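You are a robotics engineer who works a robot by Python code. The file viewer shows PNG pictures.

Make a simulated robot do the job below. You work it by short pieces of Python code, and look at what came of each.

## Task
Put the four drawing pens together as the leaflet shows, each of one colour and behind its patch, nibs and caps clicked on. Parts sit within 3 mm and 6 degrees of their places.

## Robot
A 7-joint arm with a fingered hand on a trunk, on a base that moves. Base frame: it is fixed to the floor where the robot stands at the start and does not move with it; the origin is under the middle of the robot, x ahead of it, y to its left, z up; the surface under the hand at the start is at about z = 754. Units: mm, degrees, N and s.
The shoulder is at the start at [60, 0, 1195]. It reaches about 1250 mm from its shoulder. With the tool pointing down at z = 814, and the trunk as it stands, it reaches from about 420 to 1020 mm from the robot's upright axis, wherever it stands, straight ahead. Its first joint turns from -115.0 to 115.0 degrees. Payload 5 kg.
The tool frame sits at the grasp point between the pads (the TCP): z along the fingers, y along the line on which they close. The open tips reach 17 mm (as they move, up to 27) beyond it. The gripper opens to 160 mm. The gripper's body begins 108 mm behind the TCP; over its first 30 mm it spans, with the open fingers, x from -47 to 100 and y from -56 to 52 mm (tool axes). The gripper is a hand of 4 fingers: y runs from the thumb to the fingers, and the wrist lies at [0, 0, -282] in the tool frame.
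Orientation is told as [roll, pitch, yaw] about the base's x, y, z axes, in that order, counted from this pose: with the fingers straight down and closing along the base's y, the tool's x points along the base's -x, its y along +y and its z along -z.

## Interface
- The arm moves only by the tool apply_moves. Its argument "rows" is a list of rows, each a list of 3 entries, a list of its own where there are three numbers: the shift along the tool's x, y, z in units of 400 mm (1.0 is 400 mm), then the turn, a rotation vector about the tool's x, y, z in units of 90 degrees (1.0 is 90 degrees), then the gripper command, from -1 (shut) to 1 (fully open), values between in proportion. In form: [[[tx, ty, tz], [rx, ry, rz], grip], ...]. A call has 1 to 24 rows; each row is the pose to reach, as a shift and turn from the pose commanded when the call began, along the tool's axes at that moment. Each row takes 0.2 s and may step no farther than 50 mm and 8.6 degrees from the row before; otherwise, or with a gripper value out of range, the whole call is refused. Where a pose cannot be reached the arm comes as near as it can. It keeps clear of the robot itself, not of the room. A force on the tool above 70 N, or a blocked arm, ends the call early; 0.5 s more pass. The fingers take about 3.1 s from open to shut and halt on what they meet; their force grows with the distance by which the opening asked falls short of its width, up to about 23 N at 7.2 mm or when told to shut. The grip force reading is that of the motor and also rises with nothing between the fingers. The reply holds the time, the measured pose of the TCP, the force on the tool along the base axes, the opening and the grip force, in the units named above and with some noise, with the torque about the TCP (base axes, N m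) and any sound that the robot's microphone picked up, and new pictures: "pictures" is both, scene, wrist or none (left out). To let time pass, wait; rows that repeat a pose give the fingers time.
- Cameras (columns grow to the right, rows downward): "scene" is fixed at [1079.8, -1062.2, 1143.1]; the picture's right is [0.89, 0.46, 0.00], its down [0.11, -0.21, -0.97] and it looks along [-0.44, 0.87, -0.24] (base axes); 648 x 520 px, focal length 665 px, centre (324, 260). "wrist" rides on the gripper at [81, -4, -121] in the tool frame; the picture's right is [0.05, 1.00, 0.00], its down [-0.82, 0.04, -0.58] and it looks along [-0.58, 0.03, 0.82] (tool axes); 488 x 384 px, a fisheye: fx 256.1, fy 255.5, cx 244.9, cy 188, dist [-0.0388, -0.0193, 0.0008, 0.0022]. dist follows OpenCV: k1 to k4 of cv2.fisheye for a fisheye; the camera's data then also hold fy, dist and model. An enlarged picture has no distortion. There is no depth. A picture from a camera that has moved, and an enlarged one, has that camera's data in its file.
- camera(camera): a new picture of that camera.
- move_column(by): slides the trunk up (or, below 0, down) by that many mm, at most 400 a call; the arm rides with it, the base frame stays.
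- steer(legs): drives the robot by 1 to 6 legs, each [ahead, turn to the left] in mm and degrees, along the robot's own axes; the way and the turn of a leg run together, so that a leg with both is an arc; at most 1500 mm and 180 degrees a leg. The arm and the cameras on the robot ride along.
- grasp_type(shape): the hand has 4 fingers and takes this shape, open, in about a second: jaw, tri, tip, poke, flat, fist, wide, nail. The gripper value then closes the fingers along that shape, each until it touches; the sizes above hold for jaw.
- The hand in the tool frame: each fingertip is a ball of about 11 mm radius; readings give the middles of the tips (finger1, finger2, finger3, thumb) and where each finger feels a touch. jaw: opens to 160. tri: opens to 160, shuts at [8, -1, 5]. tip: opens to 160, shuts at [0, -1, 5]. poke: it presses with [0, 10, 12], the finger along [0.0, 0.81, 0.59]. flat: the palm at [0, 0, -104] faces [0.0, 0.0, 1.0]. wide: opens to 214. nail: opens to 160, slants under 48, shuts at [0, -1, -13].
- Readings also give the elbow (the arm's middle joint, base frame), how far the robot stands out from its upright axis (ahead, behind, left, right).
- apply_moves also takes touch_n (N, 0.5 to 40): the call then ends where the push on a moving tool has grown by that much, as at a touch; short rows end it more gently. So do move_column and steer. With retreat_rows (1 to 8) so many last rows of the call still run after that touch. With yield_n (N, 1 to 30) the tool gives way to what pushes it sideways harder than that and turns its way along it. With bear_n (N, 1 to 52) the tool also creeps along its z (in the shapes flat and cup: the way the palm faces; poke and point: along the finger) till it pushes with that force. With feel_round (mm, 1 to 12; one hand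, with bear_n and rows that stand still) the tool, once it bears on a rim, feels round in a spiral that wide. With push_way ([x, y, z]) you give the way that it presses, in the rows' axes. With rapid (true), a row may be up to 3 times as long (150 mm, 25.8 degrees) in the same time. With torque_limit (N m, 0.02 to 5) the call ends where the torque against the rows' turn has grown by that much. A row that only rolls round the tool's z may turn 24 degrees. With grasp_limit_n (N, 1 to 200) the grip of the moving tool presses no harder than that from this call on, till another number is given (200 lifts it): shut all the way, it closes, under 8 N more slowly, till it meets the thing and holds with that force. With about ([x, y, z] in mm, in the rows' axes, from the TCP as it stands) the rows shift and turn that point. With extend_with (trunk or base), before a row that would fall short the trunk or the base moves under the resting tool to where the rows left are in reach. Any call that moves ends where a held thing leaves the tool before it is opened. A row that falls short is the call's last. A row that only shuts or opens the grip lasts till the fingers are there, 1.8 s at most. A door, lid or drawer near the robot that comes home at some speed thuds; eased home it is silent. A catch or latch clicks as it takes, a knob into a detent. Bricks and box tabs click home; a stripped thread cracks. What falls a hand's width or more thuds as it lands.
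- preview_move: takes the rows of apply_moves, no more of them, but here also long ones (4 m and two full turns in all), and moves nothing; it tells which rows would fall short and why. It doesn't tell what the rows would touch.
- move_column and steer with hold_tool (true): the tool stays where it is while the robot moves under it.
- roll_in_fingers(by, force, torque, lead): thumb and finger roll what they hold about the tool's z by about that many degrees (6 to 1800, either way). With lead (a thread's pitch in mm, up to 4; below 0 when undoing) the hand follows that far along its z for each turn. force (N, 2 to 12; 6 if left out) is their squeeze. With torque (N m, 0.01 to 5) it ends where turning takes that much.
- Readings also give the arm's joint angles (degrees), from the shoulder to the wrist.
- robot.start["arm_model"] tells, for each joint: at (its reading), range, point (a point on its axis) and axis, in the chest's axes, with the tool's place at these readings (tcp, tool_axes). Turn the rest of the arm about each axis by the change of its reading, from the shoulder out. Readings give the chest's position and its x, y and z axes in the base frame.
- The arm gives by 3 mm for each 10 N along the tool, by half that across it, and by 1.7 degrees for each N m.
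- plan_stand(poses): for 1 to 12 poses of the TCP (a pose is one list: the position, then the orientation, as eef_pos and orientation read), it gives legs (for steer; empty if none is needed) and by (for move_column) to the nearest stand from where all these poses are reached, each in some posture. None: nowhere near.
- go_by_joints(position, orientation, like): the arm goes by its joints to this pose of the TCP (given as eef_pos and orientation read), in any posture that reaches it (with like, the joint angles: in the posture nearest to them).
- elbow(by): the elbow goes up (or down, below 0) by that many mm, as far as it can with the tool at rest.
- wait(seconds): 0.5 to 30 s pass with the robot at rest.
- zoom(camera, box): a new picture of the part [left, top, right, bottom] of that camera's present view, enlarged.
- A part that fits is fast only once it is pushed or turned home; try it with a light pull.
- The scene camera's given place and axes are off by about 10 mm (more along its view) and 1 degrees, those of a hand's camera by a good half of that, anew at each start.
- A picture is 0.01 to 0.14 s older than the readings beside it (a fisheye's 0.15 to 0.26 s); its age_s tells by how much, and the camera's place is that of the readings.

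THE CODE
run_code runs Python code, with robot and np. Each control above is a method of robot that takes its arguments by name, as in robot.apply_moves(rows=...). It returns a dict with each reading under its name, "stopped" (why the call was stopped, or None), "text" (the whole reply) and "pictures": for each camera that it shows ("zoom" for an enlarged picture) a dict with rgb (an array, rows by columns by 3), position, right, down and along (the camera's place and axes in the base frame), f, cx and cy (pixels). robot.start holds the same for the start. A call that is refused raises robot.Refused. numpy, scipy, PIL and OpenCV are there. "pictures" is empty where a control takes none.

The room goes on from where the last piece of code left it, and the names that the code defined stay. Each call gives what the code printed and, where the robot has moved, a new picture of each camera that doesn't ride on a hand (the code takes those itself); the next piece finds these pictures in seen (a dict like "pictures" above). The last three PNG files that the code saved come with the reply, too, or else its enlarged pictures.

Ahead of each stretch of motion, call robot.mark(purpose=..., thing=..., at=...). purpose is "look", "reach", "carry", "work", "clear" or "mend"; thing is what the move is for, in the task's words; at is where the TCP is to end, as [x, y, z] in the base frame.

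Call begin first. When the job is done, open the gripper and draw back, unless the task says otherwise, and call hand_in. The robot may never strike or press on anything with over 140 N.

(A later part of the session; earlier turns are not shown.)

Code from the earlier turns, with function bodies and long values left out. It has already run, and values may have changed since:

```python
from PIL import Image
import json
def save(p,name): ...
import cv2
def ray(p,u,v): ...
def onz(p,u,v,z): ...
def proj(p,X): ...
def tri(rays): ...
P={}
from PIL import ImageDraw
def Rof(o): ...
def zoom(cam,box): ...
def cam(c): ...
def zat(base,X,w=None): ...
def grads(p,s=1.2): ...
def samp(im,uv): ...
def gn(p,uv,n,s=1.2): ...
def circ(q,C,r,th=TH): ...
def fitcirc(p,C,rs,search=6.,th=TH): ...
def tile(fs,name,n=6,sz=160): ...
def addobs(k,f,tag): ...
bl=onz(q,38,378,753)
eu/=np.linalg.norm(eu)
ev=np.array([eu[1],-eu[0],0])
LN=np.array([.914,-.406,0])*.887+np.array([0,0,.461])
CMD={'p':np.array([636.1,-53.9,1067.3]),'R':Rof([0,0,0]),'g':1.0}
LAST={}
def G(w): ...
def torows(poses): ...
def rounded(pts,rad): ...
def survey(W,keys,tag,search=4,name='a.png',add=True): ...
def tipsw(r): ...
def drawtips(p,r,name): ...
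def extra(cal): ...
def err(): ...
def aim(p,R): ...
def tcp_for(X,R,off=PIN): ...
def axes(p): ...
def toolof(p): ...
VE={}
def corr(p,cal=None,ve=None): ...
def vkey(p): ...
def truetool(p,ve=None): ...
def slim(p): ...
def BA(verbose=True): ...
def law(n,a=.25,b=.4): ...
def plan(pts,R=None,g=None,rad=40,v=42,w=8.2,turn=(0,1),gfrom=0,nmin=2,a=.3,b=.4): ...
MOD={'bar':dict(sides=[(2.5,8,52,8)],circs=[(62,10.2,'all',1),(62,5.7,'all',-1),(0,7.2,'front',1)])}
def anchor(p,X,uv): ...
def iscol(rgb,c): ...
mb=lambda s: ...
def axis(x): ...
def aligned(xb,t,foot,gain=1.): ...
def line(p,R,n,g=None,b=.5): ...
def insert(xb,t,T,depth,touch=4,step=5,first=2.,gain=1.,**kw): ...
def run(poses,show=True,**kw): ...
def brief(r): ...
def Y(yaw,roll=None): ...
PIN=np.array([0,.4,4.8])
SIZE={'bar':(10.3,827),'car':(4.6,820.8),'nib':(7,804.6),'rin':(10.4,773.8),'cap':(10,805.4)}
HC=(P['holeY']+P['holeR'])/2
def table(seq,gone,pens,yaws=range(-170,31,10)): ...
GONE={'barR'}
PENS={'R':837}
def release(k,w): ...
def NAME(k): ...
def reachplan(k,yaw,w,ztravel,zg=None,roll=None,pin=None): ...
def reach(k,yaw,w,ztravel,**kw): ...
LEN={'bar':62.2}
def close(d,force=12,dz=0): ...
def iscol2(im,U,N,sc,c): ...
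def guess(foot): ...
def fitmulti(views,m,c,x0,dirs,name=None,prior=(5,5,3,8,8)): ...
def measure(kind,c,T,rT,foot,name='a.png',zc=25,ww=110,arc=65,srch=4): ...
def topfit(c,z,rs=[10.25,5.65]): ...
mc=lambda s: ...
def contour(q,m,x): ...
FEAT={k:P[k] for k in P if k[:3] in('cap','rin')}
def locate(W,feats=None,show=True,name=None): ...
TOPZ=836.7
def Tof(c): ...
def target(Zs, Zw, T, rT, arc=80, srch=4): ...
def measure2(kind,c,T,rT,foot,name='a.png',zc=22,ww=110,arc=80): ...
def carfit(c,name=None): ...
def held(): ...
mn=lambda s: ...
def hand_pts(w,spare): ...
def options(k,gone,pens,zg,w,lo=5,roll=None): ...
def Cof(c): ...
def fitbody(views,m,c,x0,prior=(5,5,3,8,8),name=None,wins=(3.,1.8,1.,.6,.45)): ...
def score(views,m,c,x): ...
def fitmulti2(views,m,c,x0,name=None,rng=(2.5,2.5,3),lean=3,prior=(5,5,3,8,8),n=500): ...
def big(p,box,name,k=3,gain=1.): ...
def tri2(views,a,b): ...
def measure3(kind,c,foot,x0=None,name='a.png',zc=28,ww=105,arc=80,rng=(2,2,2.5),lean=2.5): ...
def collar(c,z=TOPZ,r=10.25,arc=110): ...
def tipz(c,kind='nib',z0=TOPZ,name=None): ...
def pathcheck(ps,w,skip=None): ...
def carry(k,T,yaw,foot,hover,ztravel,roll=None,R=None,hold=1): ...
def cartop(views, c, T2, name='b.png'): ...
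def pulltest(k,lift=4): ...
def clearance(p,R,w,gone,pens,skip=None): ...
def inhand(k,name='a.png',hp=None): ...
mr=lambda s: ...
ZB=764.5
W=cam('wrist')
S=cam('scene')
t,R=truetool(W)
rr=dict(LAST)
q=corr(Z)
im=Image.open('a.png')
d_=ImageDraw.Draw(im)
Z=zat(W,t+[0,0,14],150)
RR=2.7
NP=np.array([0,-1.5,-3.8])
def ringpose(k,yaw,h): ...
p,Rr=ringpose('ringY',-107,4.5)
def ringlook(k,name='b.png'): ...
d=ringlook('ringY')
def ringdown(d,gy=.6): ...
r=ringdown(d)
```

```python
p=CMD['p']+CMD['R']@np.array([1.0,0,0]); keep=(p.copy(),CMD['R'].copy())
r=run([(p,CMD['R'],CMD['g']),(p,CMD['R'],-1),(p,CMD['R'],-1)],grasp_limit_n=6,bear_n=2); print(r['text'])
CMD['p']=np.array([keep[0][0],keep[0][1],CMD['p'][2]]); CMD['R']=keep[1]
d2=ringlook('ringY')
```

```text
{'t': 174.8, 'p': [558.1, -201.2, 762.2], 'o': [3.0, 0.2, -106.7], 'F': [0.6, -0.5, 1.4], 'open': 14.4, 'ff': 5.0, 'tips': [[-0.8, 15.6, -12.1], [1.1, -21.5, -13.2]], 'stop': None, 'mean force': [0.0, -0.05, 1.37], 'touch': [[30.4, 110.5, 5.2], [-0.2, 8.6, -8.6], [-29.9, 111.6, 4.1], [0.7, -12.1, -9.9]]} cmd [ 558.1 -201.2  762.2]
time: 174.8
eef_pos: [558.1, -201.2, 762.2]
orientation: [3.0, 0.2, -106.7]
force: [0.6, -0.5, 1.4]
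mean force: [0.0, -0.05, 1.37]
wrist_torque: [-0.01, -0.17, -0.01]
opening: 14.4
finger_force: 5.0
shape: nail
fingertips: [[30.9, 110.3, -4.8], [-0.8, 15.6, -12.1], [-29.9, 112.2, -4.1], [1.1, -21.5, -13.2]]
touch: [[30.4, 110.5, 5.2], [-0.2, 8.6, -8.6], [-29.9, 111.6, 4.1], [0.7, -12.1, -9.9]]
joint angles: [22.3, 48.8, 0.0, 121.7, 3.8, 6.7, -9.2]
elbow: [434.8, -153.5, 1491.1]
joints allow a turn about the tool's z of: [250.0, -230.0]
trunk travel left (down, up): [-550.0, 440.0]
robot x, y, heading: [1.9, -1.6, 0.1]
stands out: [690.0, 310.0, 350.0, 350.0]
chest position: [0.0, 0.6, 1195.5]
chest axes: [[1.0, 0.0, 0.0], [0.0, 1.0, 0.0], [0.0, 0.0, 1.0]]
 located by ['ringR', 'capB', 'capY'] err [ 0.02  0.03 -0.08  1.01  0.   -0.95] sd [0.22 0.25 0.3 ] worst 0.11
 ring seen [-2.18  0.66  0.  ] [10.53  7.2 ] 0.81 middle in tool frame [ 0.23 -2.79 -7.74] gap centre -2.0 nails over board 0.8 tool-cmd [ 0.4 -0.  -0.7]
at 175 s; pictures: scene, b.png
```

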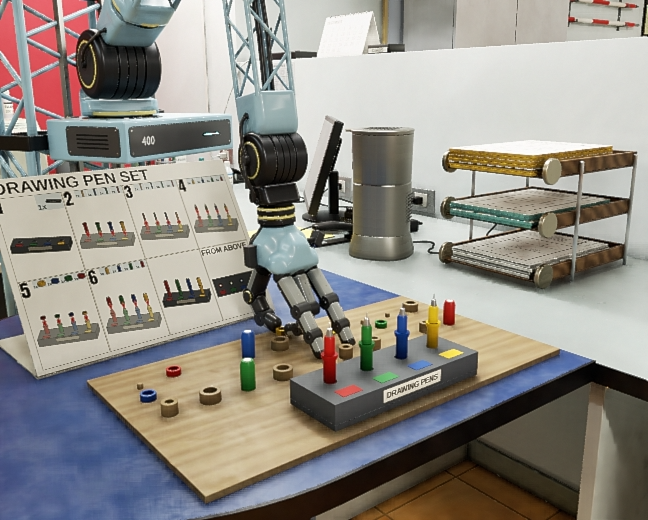

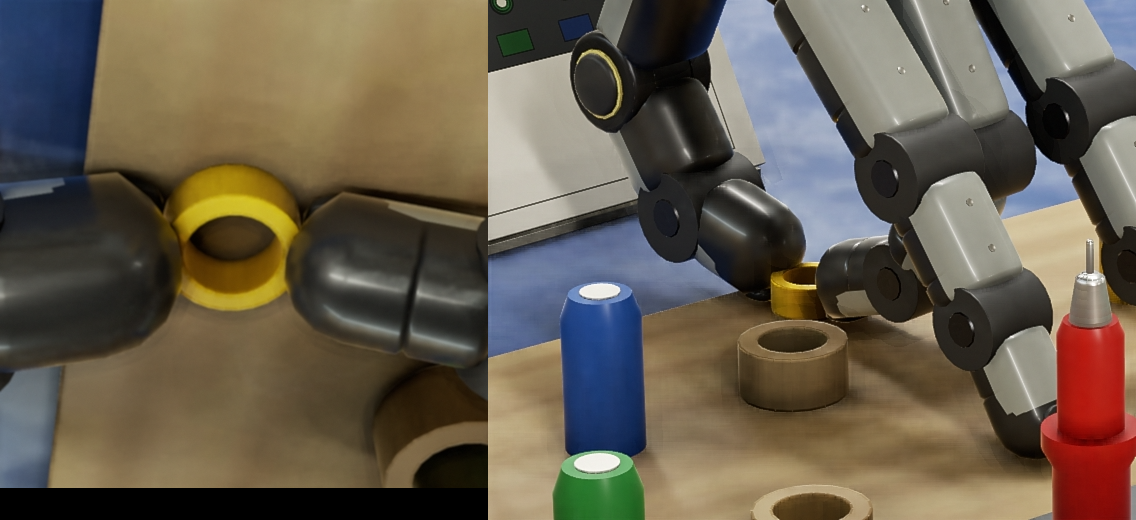

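```python
robot.mark(purpose='carry',thing='yellow ring',at=[float(P['holeY'][0]),float(P['holeY'][1]),835.])
c=CMD['p'].copy()
r=run([(c+[0,0,z],CMD['R'],-1) for z in(4,12,20,28,33)]); print(r['fingertips'])
W=cam('wrist'); S=cam('scene'); t,R=toolof(W); X=t+R@[0,-2,-8]
save(zat(S,X,70),'a.png'); save(zat(W,X,100),'b.png')
```

```text
{'t': 176.2, 'p': [559.2, -201.0, 796.4], 'o': [2.7, 0.3, -106.8], 'F': [-0.4, -0.8, -0.8], 'open': 14.3, 'ff': 5.0, 'tips': [[-0.8, 15.6, -12.1], [1.1, -21.5, -13.2]], 'stop': None, 'touch': [None, [0.8, 7.5, -9.0], None, [0.0, -11.9, -10.1]]} cmd [ 557.3 -202.4  795.2]
[[29.7, 103.8, -0.1], [-0.8, 15.6, -12.1], [-29.1, 103.1, -0.4], [1.1, -21.5, -13.2]]
at 176 s; pictures: scene, a.png, b.png
```

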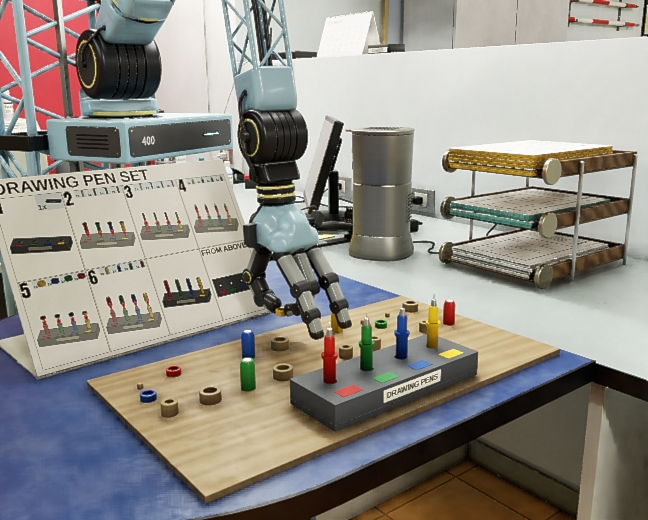

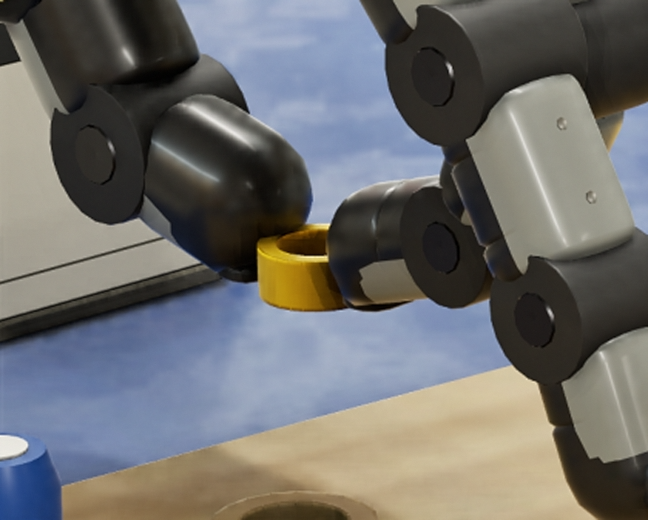

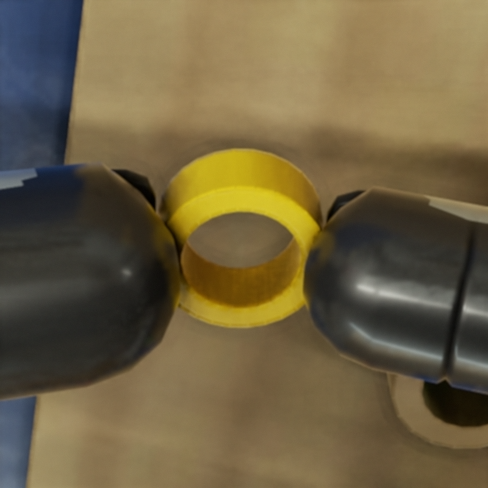

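```python
def held():
    f,th=np.array(LAST['fingertips'][1]),np.array(LAST['fingertips'][3])
    return (f+th)/2+([0,.3,9.6] if LAST['shape']=='nail' else [0,.5,.2])
def penxy(c):
    a=collar(c)[0]; return np.array([*(P['hole'+c][:2]+a[:2]),TOPZ])
pen=penxy('Y'); print(pen,held())
carry('ringY',pen+[0,0,40],-85,0,4,908,roll=RR)
W=cam('wrist'); S=cam('scene'); save(zat(S,pen+[0,0,30],108),'a.png'); save(zat(W,pen+[0,0,30],110),'b.png')
```

```text
[ 815.42827094 -232.36400754  836.7       ] [ 0.15 -2.65 -3.05]
{'t': 178.4, 'p': [651.5, -210.9, 908.5], 'o': [2.2, 0.1, -98.1], 'F': [0.1, -0.4, -1.1], 'open': 0.0, 'ff': 0.0, 'tips': [[0.5, 8.9, -11.9], [0.7, -14.5, -14.0]], 'stop': 'stopped in row 9: the held thing left the tool; the commanded pose is now the measured one', 'heard': 'thud'} cmd [ 651.5 -210.9  908.5]
at 178 s; pictures: scene, a.png, b.png
```

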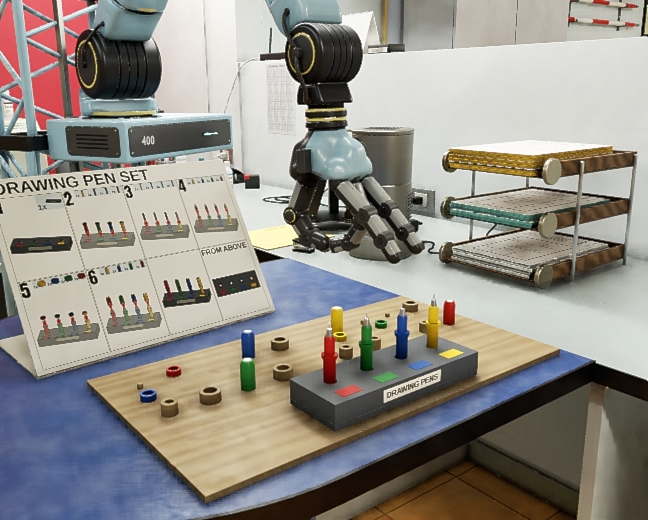

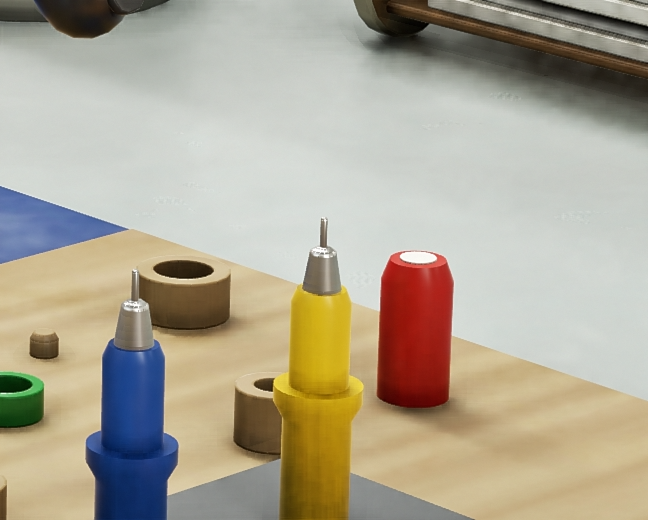

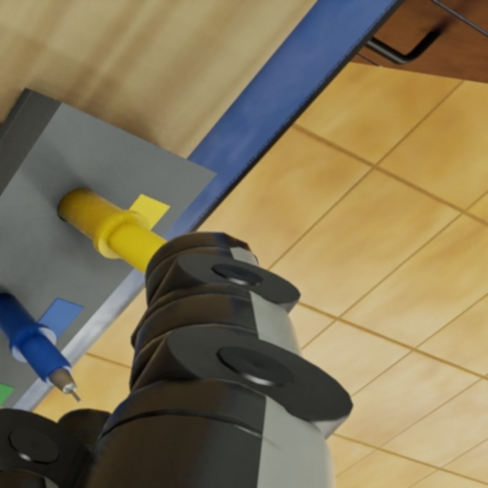

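```python
robot.mark(purpose='mend',thing='yellow ring',at=[650.,-200.,768.])
save(W,'a.png'); Zs=zoom('scene',[290,290,398,376]); save(Zs,'b.png')
print(onz(corr(S),341,335,773.9))
locate(W,{a:X for a,X in FEAT.items() if a!='ringY'})
save(zat(W,onz(corr(S),341,335,773.9),120),'c.png')
```

```text
[ 652.58259359 -186.20830631  773.9       ]
 located by ['capG', 'capY'] err [ 0.02 -0.    0.06 -0.17 -0.91 -1.11] sd [0.27 0.26 0.55] worst 0.04
at 178 s; pictures: a.png, b.png, c.png
```

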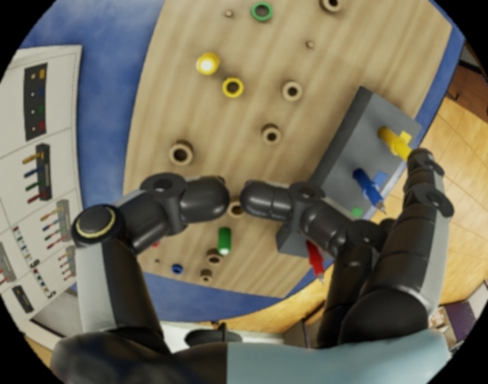

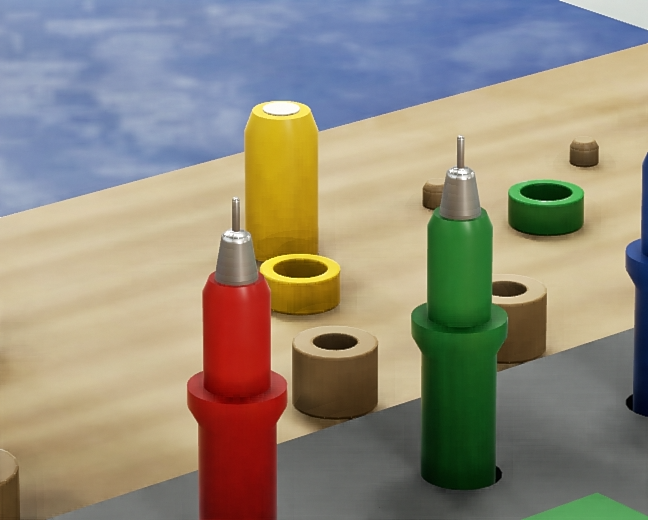

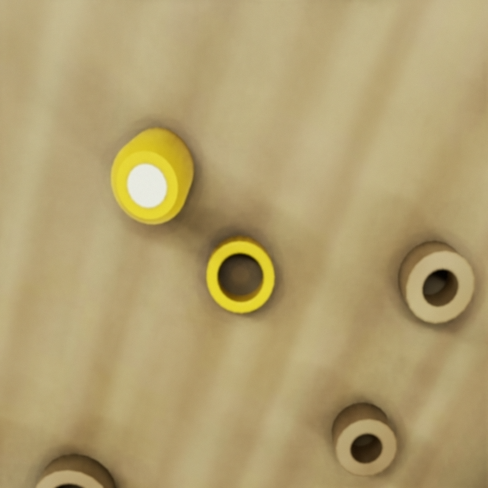

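```python
X=onz(corr(S),340,335,773.9)
fw_=fitcirc(zat(W,X,64),X,[10.4,7.25],5); fs_=fitcirc(zat(S,fw_['C']),fw_['C'],[10.4,7.25],2)
print(fw_['C'],fw_['r'],fs_['C'],fs_['r'])
P['ringY']=fw_['C'].copy(); FEAT['ringY']=P['ringY']
f=fitcirc(zat(S,P['ringG']),P['ringG'],[10.4,7.25],2); print(f['r'])
def hand_nail(w,spare):
    segs=[]; y=w/2
    for ch,rs in(([(0,y+8,-12.5),(0,y+29,-18),(0,y*.7+50,-52),(0,42,-104)],[10.5,12,13,14]),([(0,-y-11,-14),(0,-y-35,-20),(0,-y*.7-57,-50),(0,-38,-104)],[12.5,14.5,16,17])):
        segs+=[(ch[i],ch[i+1],rs[i],rs[i+1]) for i in range(3)]
    for x in(30,-30): segs+=[((x,)+spare,(x,spare[0]-12,spare[1]-22),11,12.5),((x,spare[0]-12,spare[1]-22),(x,42,-104),13,15)]
    segs+=[((0,0,-140),(90,0,-130),40,22)]
    return np.array([list(np.array(a)*(1-t)+np.array(b)*t)+[r0*(1-t)+r1*t] for a,b,r0,r1 in segs for t in np.linspace(0,1,8)])
hand_tip=hand_pts
def clearance(p,R,w,gone,pens,skip=None):
    if LAST['shape']=='nail' and not globals().get('ASTIP'): H=np.concatenate([hand_nail(w,(125.4,-15.)),hand_nail(w-8,(114,-7.)),hand_nail(w-16,(103,-1.))])
    else: H=np.concatenate([hand_tip(w,(125.4,-15.)),hand_tip(max(w-14,4),(107.7,-2.8))])
    X=H[:,:3]@R.T+p; r=H[:,3]; best=[]
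    def cyl(c,R,top): return (np.hypot(np.maximum(np.hypot(X[:,0]-c[0],X[:,1]-c[1])-R,0),np.maximum(X[:,2]-top,0))-r).min()
    for k,c in P.items():
        if k[:3] in SIZE and k!=skip:
            if k not in gone: best.append((cyl(c,*SIZE[k[:3]]),k))
            elif k[:3] in('nib','cap'): best.append((cyl(c,4.5 if k[:3]=='nib' else 7,773),k+' peg'))
            if k[:3] in('bar','car'): best.append((cyl(c,14,779) if k[:3]=='bar' else cyl(c,10.5,781),k+' socket'))
    for c,top in pens.items():
        if 'hole'+c!=skip: best.append((min(cyl(P['hole'+c],10.3,847),cyl(P['hole'+c],7 if top<880 else 10.3,top)),'pen'+c))
    u=(X-HC)@eu; v=(X-HC)@ev
    if not (skip or '').startswith('hole'): best.append(((np.linalg.norm([np.maximum(abs(u)-127,0),np.maximum(abs(v-8)-44,0),np.maximum(X[:,2]-801,0)],axis=0)-r).min(),'stand'))
    best.append((((X-bl-[-3,0,0])@LN-r).min(),'leaflet'))
    return min(best)
def ringopts(k,gone,lo=2):
    out=[(y,)+clearance(*ringpose(k,y,0),35,gone,PENS,k) for y in range(-230,86,3)]
    print(k,[(y,round(float(c),1),n) for i,(y,c,n) in enumerate(out) if c>lo and c>=max(a[1] for a in out[max(0,i-2):i+3])])
for k in['ringY','ringG','ringR','ringB']: ringopts(k,GONE)
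print('without ringG'); ringopts('ringY',GONE|{'ringG'}); print('without ringY'); ringopts('ringG',GONE|{'ringY'})
tile([('w',fw_),('s',fs_),('G',f)],'a.png',3,240)
```

```text
[ 650.05132638 -184.2077032   773.9       ] [10.50640665  7.23129498] [ 649.79813417 -184.28390159  773.9       ] [10.54731683  7.04946469]
[10.35852068  7.0770121 ]
ringY [(-224, 4.1, 'barG socket')]
ringG [(-8, 2.4, 'nibY peg'), (31, 3.9, 'nibY peg')]
ringR [(-230, 18.8, 'nibB peg'), (-173, 4.0, 'nibB peg'), (31, 5.3, 'leaflet')]
ringB [(-206, 23.5, 'nibB peg'), (-155, 2.3, 'nibB peg'), (-17, 9.9, 'ringR'), (13, 9.4, 'ringR')]
without ringG
ringY [(-224, 4.1, 'barG socket'), (-11, 5.5, 'capY')]
without ringY
ringG [(-8, 2.4, 'nibY peg'), (31, 3.9, 'nibY peg')]
at 178 s; pictures: a.png
```

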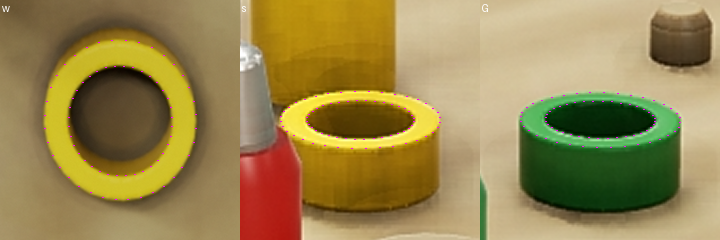

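```python
ims=[]
for k in['ringY','ringG','ringR']:
    Z=zat(S,P[k]-[0,0,4],30); ims.append(Image.fromarray(Z['rgb']).crop((124,110,524,410)))
o=Image.new('RGB',(1200,300)); [o.paste(a,(400*i,0)) for i,a in enumerate(ims)]; o.save('a.png')
ims=[]
for k in['ringY','ringG']:
    Z=zat(W,P[k],32); ims.append(Image.fromarray(Z['rgb']))
o=Image.new('RGB',(976,488)); [o.paste(a,(488*i,0)) for i,a in enumerate(ims)]; o.save('b.png')
Z=zoom('scene',[20,272,80,312]); save(Z,'c.png')
```

```text
at 178 s; pictures: a.png, b.png, c.png
```

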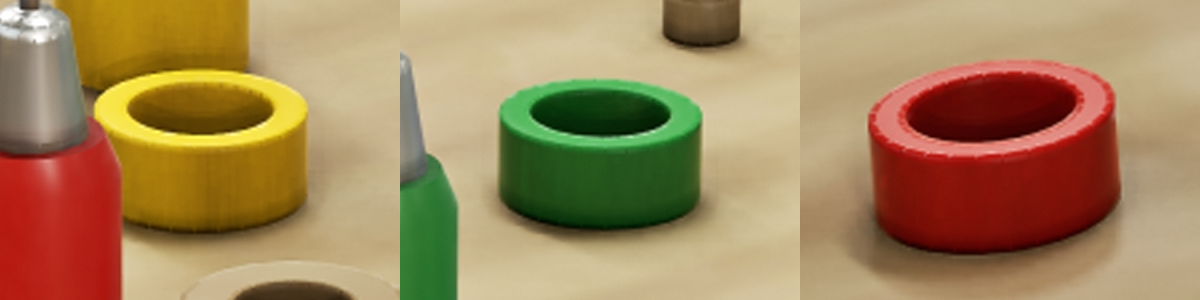

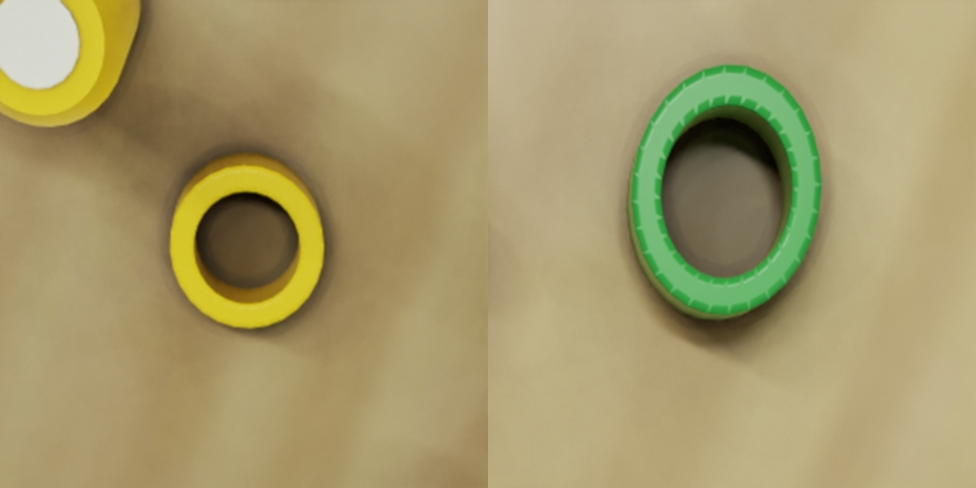

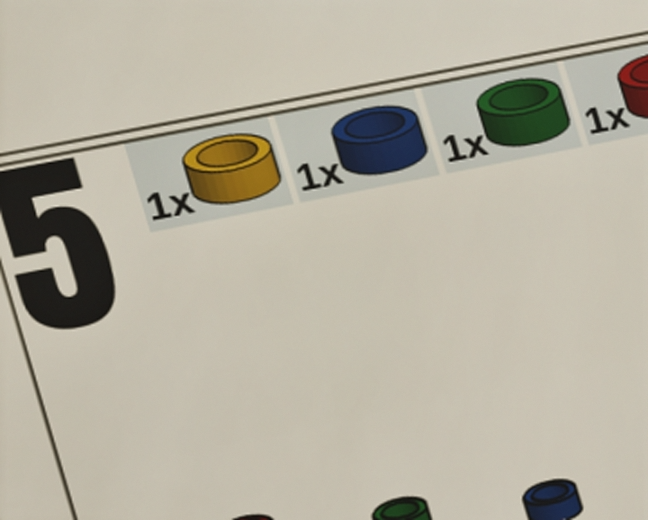

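```python
import os
fl=sorted(os.listdir('.')); print(len(fl),fl[-90:])
```

```text
13 ['.link', '.mark', '.new', '.shown', 'a.png', 'b.png', 'c.png', 'now.json', 'pics', 'printed.txt', 's.png', 'w.png', 'z.png']
at 178 s; pictures: none, as the robot has not moved
```

```python
fl=sorted(os.listdir('pics')); print(len(fl),fl[-80:])
```

```text
1012 ['545_zoom.json', '545_zoom.png', '546_zoom.json', '546_zoom.png', '547_scene.json', '547_scene.png', '548_zoom.json', '548_zoom.png', '549_scene.json', '549_scene.png', '551_wrist.json', '551_wrist.png', '552_zoom.json', '552_zoom.png', '553_zoom.json', '553_zoom.png', '554_zoom.json', '554_zoom.png', '555_zoom.json', '555_zoom.png', '556_zoom.json', '556_zoom.png', '557_scene.json', '557_scene.png', '558_zoom.json', '558_zoom.png', '559_scene.json', '559_scene.png', '561_wrist.json', '561_wrist.png', '562_scene.json', '562_scene.png', '563_zoom.json', '563_zoom.png', '564_zoom.json', '564_zoom.png', '565_scene.json', '565_scene.png', '566_scene.json', '566_scene.png', '567_zoom.json', '567_zoom.png', '569_wrist.json', '569_wrist.png', '570_scene.json', '570_scene.png', '571_zoom.json', '571_zoom.png', '572_zoom.json', '572_zoom.png', '573_scene.json', '573_scene.png', '574_zoom.json', '574_zoom.png', '575_zoom.json', '575_zoom.png', '576_zoom.json', '576_zoom.png', '577_zoom.json', '577_zoom.png', '578_zoom.json', '578_zoom.png', '579_zoom.json', '579_zoom.png', '580_zoom.json', '580_zoom.png', '581_zoom.json', '581_zoom.png', '582_zoom.json', '582_zoom.png', '583_zoom.json', '583_zoom.png', '584_zoom.json', '584_zoom.png', '585_zoom.json', '585_zoom.png', '586_zoom.json', '586_zoom.png', '587_zoom.json', '587_zoom.png']
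at 178 s; pictures: none, as the robot has not moved
```

```python
print(open('pics/563_zoom.json').read()[:500])
def load(n):
    j=json.load(open(f'pics/{n}_zoom.json')); p={k:(np.array(v) if isinstance(v,list) else v) for k,v in j.items()}
    p['rgb']=np.array(Image.open(f'pics/{n}_zoom.png').convert('RGB')); p['cam']='scene' if p['rgb'].shape[1]==648 else 'wrist'; return p
for n in range(535,566):
    if os.path.exists(f'pics/{n}_zoom.png'): p=load(n); print(n,p['cam'],p['f'],p['position'])
```

```text
{"position": [1079.8, -1062.2, 1143.1], "right": [0.8905, 0.455, 0.0], "down": [0.1072, -0.2098, -0.9719], "along": [-0.4422, 0.8654, -0.2356], "f": 6157.0, "cx": 703.5, "cy": -212.1, "age_s": 0.094}
535 wrist 1820.5 [ 574.3 -120.8  887.2]
536 wrist 987.2 [ 574.3 -120.8  887.2]
538 scene 3990.7 [ 1079.8 -1062.2  1143.1]
542 wrist 1820.5 [ 570.  -124.   882.8]
543 wrist 1305.9 [ 570.  -124.   882.8]
544 wrist 998.1 [ 570.  -124.   882.8]
545 wrist 1820.5 [ 570.  -124.   882.8]
546 wrist 991.6 [ 570.  -124.   882.8]
548 scene 3990.7 [ 1079.8 -1062.2  1143.1]
552 wrist 1820.5 [ 570.3 -122.3  883.4]
553 wrist 1309.7 [ 570.3 -122.3  883.4]
554 wrist 1026.2 [ 570.3 -122.3  883.4]
555 wrist 1820.5 [ 570.3 -122.3  883.4]
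556 wrist 991.6 [ 570.3 -122.3  883.4]
558 scene 3990.7 [ 1079.8 -1062.2  1143.1]
563 scene 6157.0 [ 1079.8 -1062.2  1143.1]
564 wrist 1205.6 [ 571.7 -120.9  916.4]
at 178 s; pictures: none, as the robot has not moved
```

```python
o=Image.new('RGB',(1500,400))
for i,n in enumerate((548,558)):
    p=load(n); a=(255*(p['rgb']/255.)**.7).astype(np.uint8); o.paste(Image.fromarray(a).crop((180,160,430,360)).resize((500,400),Image.BICUBIC),(500*i,0))
p=load(563); a=(255*(p['rgb']/255.)**.7).astype(np.uint8); o.paste(Image.fromarray(a).crop((90,70,476,379)).resize((500,400),Image.BICUBIC),(1000,0)); o.save('a.png')
o=Image.new('RGB',(1464,488))
for i,n in enumerate((546,556,564)):
    p=load(n); a=(255*(p['rgb']/255.)**.65).astype(np.uint8); h=140*p['f']/991.6
    o.paste(Image.fromarray(a).crop((int(243-h),int(245-h),int(243+h),int(245+h))).resize((488,488),Image.BICUBIC),(488*i,0))
o.save('b.png')
```

```text
at 178 s; pictures: a.png, b.png
```

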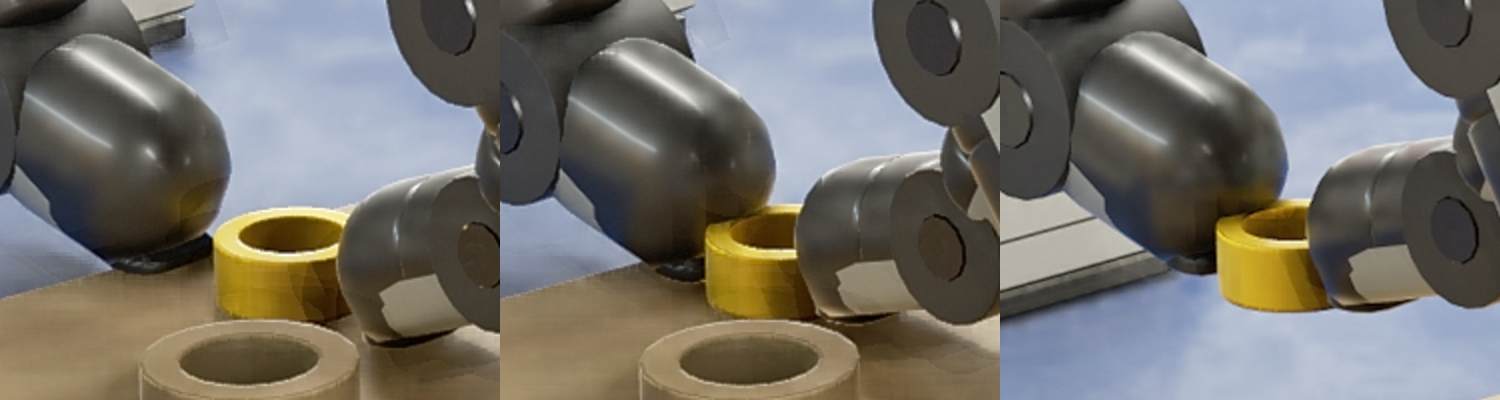

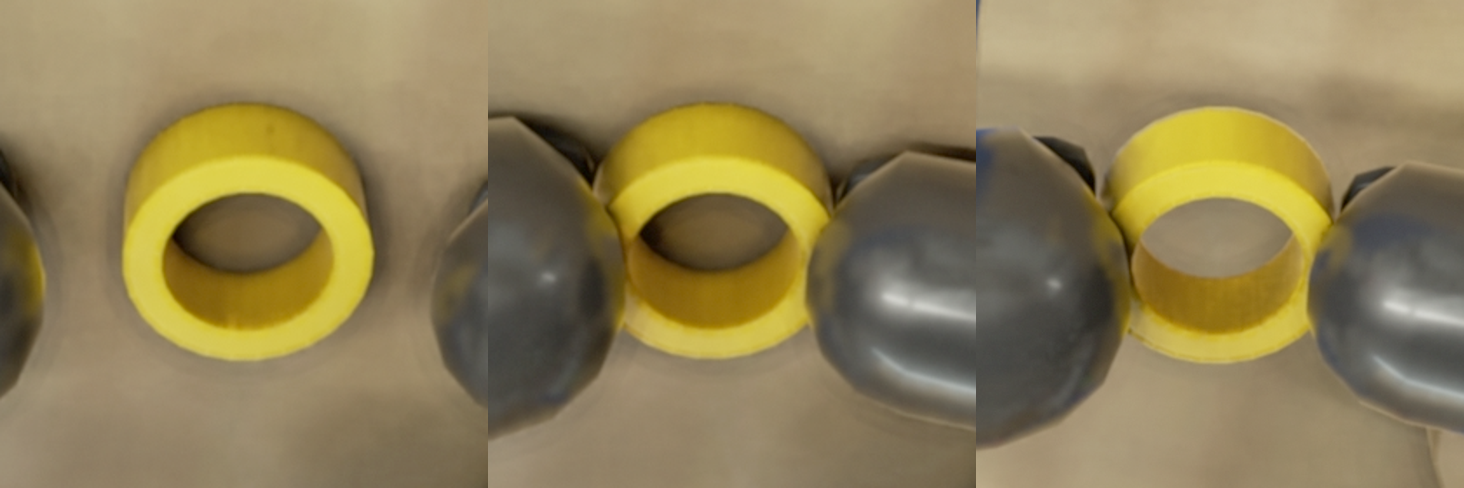

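```python
print(LAST['fingertips'])
ASTIP=True
for k in['ringY','ringG','ringR','ringB']: 
    out=[(y,)+clearance(tcp_for([*P[k][:2],777.5],Y(y,1),PIN),Y(y,1),31,GONE,PENS,k) for y in range(-230,86,3)]
    print(k,[(y,round(float(c),1),n) for i,(y,c,n) in enumerate(out) if c>2 and c>=max(a[1] for a in out[max(0,i-2):i+3])])
ASTIP=False
for k in['ringY','ringG','ringR','ringB']:
    out=[(y,)+clearance(*ringpose(k,y,0),31,GONE,PENS,k) for y in range(-230,86,2)]
    print('nail',k,[(y,round(float(c),1),n) for i,(y,c,n) in enumerate(out) if c>-3 and c>=max(a[1] for a in out[max(0,i-2):i+3])])
```

```text
[[30.3, 124.5, -14.7], [0.5, 8.9, -11.9], [-29.3, 123.3, -14.0], [0.7, -14.5, -14.0]]
ringY [(-224, 7.8, 'capB'), (-194, 4.5, 'capY'), (-68, 10.2, 'carY socket'), (-56, 10.5, 'carY socket'), (-26, 11.9, 'capY'), (79, 4.1, 'carB socket')]
ringG [(-224, 6.7, 'capY'), (-194, 7.5, 'carR socket'), (-161, 6.1, 'nibY peg'), (-134, 6.3, 'stand'), (-56, 2.3, 'nibG peg'), (-8, 7.0, 'barR socket'), (34, 12.7, 'nibG peg')]
ringR [(-230, 22.5, 'nibB peg'), (-176, 12.8, 'nibB peg'), (-146, 4.9, 'carG socket'), (-113, 2.8, 'capG'), (-83, 3.3, 'capG'), (-32, 7.8, 'capB'), (25, 19.6, 'leaflet'), (67, 9.5, 'leaflet'), (85, 7.3, 'leaflet')]
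ringB [(-215, 26.6, 'nibB peg'), (-77, 8.2, 'barB socket'), (-50, 7.3, 'capG'), (-14, 21.3, 'ringR')]
nail ringY [(-224, 4.1, 'barG socket'), (-190, 2.7, 'barG socket'), (-70, 1.5, 'nibR peg'), (-54, 1.5, 'nibR peg'), (-28, -0.5, 'nibY peg'), (-18, 2.1, 'ringG'), (2, -2.8, 'ringG')]
nail ringG [(-130, 2.5, 'nibR peg'), (-8, 2.7, 'nibY peg'), (32, 4.8, 'nibY peg'), (66, -1.4, 'nibG peg')]
nail ringR [(-230, 18.8, 'nibB peg'), (-172, 5.1, 'carG socket'), (-146, 0.1, 'barB socket'), (-114, 3.1, 'capG'), (-82, -0.7, 'barY socket'), (-60, -1.5, 'capG'), (-34, 1.7, 'capB'), (12, 2.8, 'ringB'), (30, 6.1, 'leaflet'), (66, 0.3, 'leaflet'), (84, -2.4, 'leaflet')]
nail ringB [(-206, 22.8, 'nibB peg'), (-158, 3.5, 'ringR'), (-74, -1.6, 'barB socket'), (-18, 10.8, 'ringR'), (14, 10.5, 'nibB peg')]
at 178 s; pictures: none, as the robot has not moved
```

```python
RR=1.5; NP=np.array([0,-1.0,-3.8])
p,Rr=ringpose('ringY',-69,6); c=CMD['p']
ps=plan([[p[0],p[1],845],p],Rr,G(31),rad=30,v=18,turn=(0,.55),b=.5); print(len(ps),[ (round(float(a[0]),1),a[1]) for a in [clearance(q[0],q[1],31,GONE,PENS,'ringY') for q in ps]][-6:])
robot.mark(purpose='mend',thing='yellow ring',at=list(map(float,p-[0,0,6])))
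r=run(ps); print(r['fingertips'])
d=ringlook('ringY')
```

```text
13 [(16.2, 'capY'), (11.4, 'nibR peg'), (5.8, 'carY socket'), (2.2, 'carY socket'), (1.2, 'carY socket'), (1.1, 'carY socket')]
{'t': 181.3, 'p': [651.4, -185.1, 768.3], 'o': [1.4, -0.1, -69.3], 'F': [0.7, 0.4, 0.2], 'open': 30.2, 'ff': 0.1, 'tips': [[0.7, 25.9, -11.0], [0.4, -28.5, -14.0]], 'stop': None} cmd [ 651.1 -183.8  766.7]
[[29.4, 124.8, -15.2], [0.7, 25.9, -11.0], [-29.3, 124.0, -15.3], [0.4, -28.5, -14.0]]
 located by ['ringR', 'capY', 'ringG', 'ringY'] err [ 0.   -0.03 -0.09 -1.09 -0.27 -0.46] sd [0.15 0.14 0.26] worst 0.21
 ring seen [-0.35  0.13  0.  ] [10.48  7.2 ] 1.0 middle in tool frame [ 2.56  0.68 -2.01] gap centre -0.3 nails over board 6.5 tool-cmd [-1.1 -2.9  0.4]
at 181 s; pictures: scene, b.png
```

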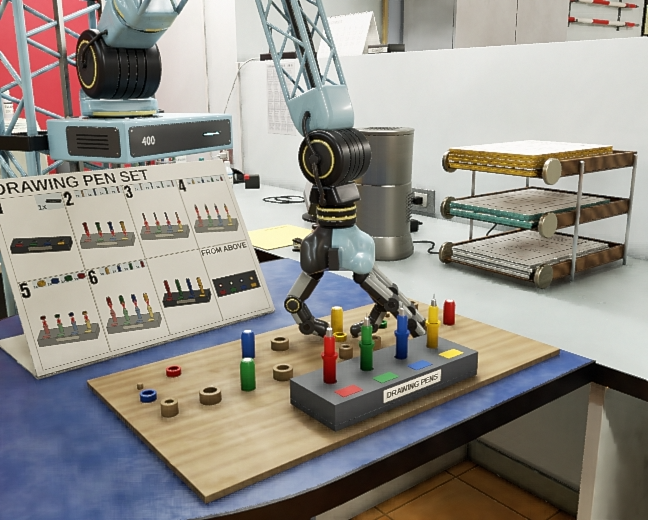

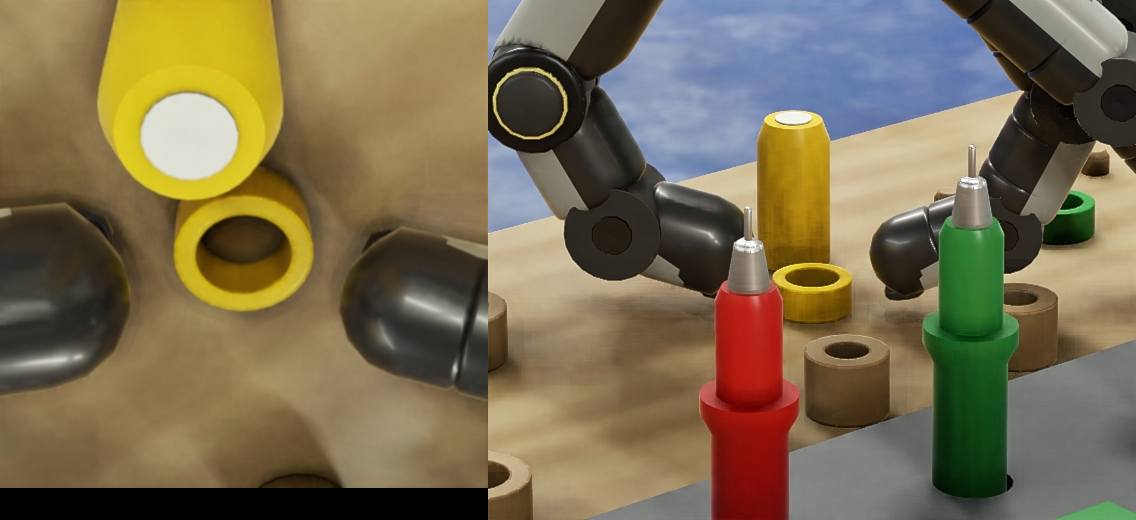

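```python
def ringdown(d,gx=.85,gy=.7,R=None):
    R=CMD['R'] if R is None else R
    p=CMD['p']+CMD['R']@np.array([d[0]*gx,d[1]*gy,0]); h=d[2]
    ps=[(p-[0,0,z],R,CMD['g']) for z in(max(h-4,0),h-2,h-.5,h+1,h+2.5)]
    return run(ps,touch_n=2)
r=ringdown(d,R=Y(-70.3,RR)); print(r['fingertips'])
d=ringlook('ringY')
```

```text
{'t': 182.8, 'p': [650.6, -182.0, 762.4], 'o': [1.3, -0.1, -70.3], 'F': [0.1, 0.1, 2.0], 'open': 30.2, 'ff': 0.1, 'tips': [[0.7, 25.9, -11.0], [0.4, -28.5, -14.0]], 'stop': "stopped in row 5: the force on the tool changed by as much as was asked; the commanded pose now lies on the row's line, as far along as the tool got", 'touch': [None, None, None, [1.2, -28.3, -0.9]]} cmd [ 650.9 -181.5  762.4]
[[29.4, 124.8, -15.2], [0.7, 25.9, -11.0], [-29.3, 124.0, -15.3], [0.4, -28.5, -14.0]]
 located by ['capY', 'ringG', 'ringY'] err [-0.04 -0.01  0.04  1.42  1.31 -0.5 ] sd [0.22 0.17 0.36] worst 0.18
 ring seen [-0.27  0.12  0.  ] [10.48  7.21] 0.95 middle in tool frame [-0.86 -1.29 -7.91] gap centre -0.3 nails over board 0.6 tool-cmd [-0.1 -1.2 -1.1]
at 183 s; pictures: scene, b.png
```

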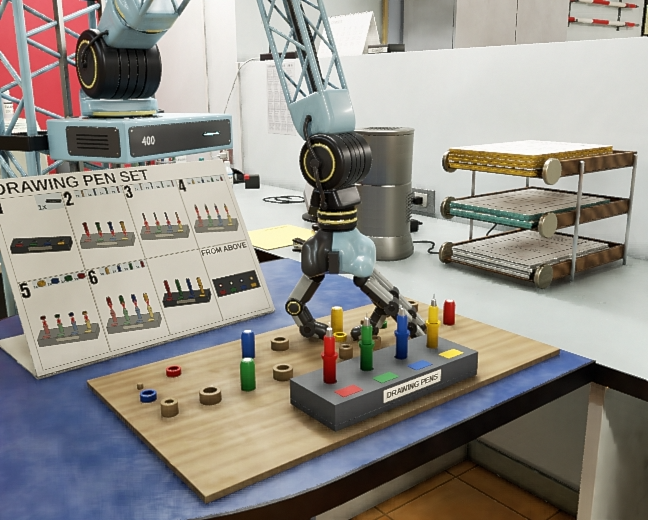

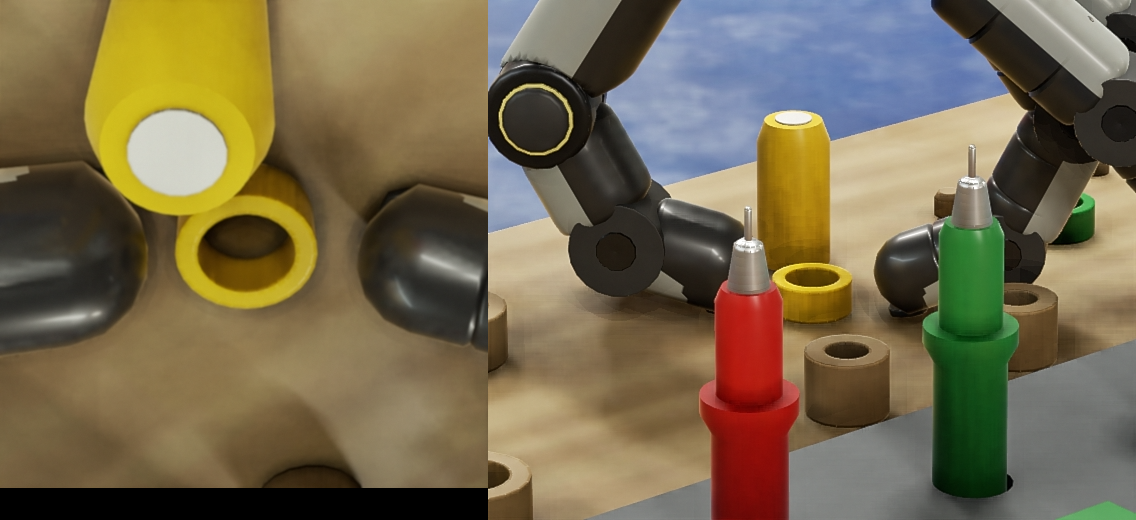

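```python
r=run([(CMD['p']+[0,0,.3],CMD['R'],-1)]*2,grasp_limit_n=2.5); print(r['fingertips'])
def snap():
    Zw=zoom('wrist',[195,143,295,243]); Wc=cam('wrist'); t,R=toolof(Wc)
    return Zw,zat(cam('scene'),t+R@[0,-1,-8],70)
def pair(sn,name):
    im=Image.new('RGB',(488+648,520)); g=lambda p:Image.fromarray((255*(p['rgb']/255.)**.75).astype(np.uint8)); im.paste(g(sn[0]),(0,0)); im.paste(g(sn[1]),(488,0)); im.save(name)
sn0=snap(); pair(sn0,'a.png'); print(sn0[0]['f'])
```

```text
{'t': 184.4, 'p': [651.2, -182.6, 762.6], 'o': [1.6, -0.2, -70.3], 'F': [1.5, -0.4, 2.1], 'open': 15.3, 'ff': 3.0, 'tips': [[-0.2, 17.2, -12.0], [0.2, -22.0, -14.2]], 'stop': None, 'touch': [[29.4, 114.4, 2.4], [0.6, 8.1, -9.0], [-29.4, 113.7, 3.0], [-0.1, -12.0, -10.4]]} cmd [ 650.9 -181.5  762.7]
[[30.5, 115.7, -6.8], [-0.2, 17.2, -12.0], [-30.0, 114.5, -7.2], [0.2, -22.0, -14.2]]
1210.4
at 184 s; pictures: scene, a.png
```

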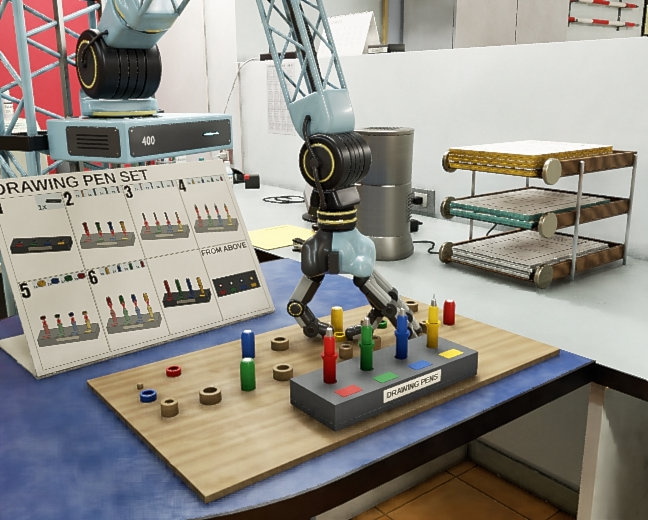

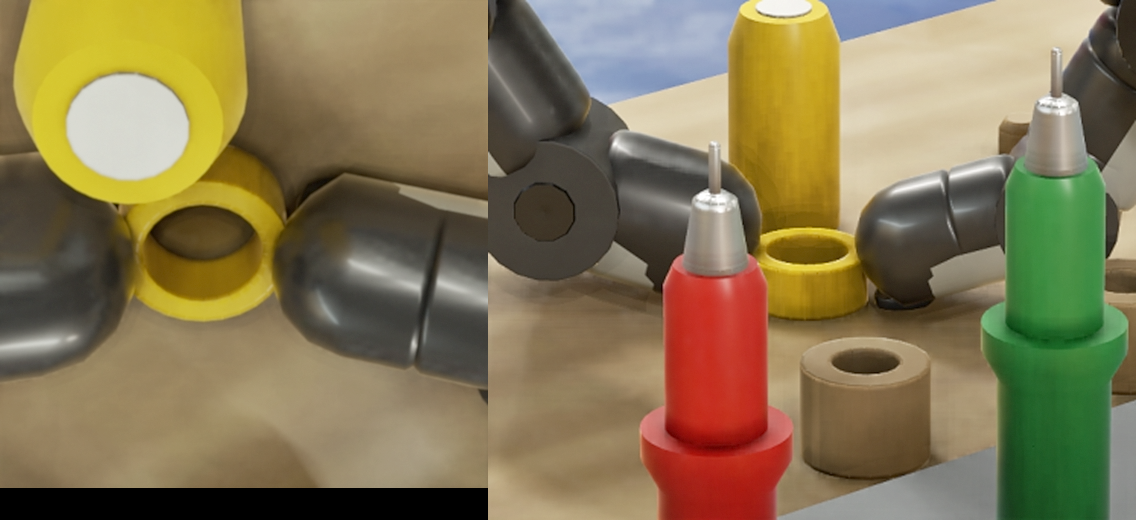

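```python
c=CMD['p'].copy()
r=run([(c+[0,0,z],CMD['R'],-1) for z in(5,13,21,25)]); print(r['fingertips'])
sn1=snap(); pair(sn1,'a.png')
def shift(a,b,box,s=14):
    A=a['rgb'].astype(np.float32); B=b['rgb'].astype(np.float32); x0,y0,x1,y1=box
    m=cv2.matchTemplate(B[y0-s:y1+s,x0-s:x1+s],A[y0:y1,x0:x1],cv2.TM_CCOEFF_NORMED); j,i=np.unravel_index(m.argmax(),m.shape)
    f=lambda v,k: k+(.5*(v[k-1]-v[k+1])/(v[k-1]-2*v[k]+v[k+1]) if 0<k<len(v)-1 else 0)
    return (np.array([f(m[j],i)-s,f(m[:,i],j)-s])/8.3).round(2),round(float(m.max()),2)
def ringpx(p,c='Y'):
    # the ring's top in the tool frame, from its bore and outer rim
    t,R=toolof(p); VE.pop(vkey(p),None); q=corr(p); x0=list(t+R@[0,-2,-3.2])+[0,0]
    x,info=fitmulti2([(p,q)],MOD['rin'],c,x0,None,(2.5,2.5,1),3,prior=(3,3,1,8,8),n=200)
    top=x[:3]+9.4*axis(x); return proj(q,top)[0].round(1),(R.T@(top-t)).round(2),x[3:].round(1),info['n']
for s_ in(sn0,sn1): print(ringpx(s_[0]))
print('thumb',shift(sn0[0],sn1[0],(20,250,125,360)),'finger',shift(sn0[0],sn1[0],(290,230,430,340)),'ring',shift(sn0[0],sn1[0],(150,255,265,312)))
```

```text
{'t': 185.5, 'p': [649.9, -183.0, 785.9], 'o': [1.3, 0.0, -70.4], 'F': [0.3, 0.0, -0.7], 'open': 15.2, 'ff': 2.3, 'tips': [[-0.2, 17.2, -12.0], [0.2, -22.0, -14.2]], 'stop': None, 'touch': [None, [0.3, 8.3, -9.2], None, [0.0, -11.8, -9.6]]} cmd [ 650.9 -181.5  787.7]
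[[30.3, 112.9, -6.5], [-0.2, 17.2, -12.0], [-29.7, 112.6, -5.3], [0.2, -22.0, -14.2]]
(array([202.1, 254.5]), array([  0.17,  -2.13, -12.59]), array([-0.2,  0.4]), [85])
(array([201.8, 252.7]), array([  0.44,  -2.18, -12.59]), array([-0.2,  0.2]), [99])
thumb (array([ 0.05, -0.03]), 0.99) finger (array([-0.07, -0.09]), 0.99) ring (array([-0.04, -0.1 ]), 0.97)
at 186 s; pictures: scene, a.png
```

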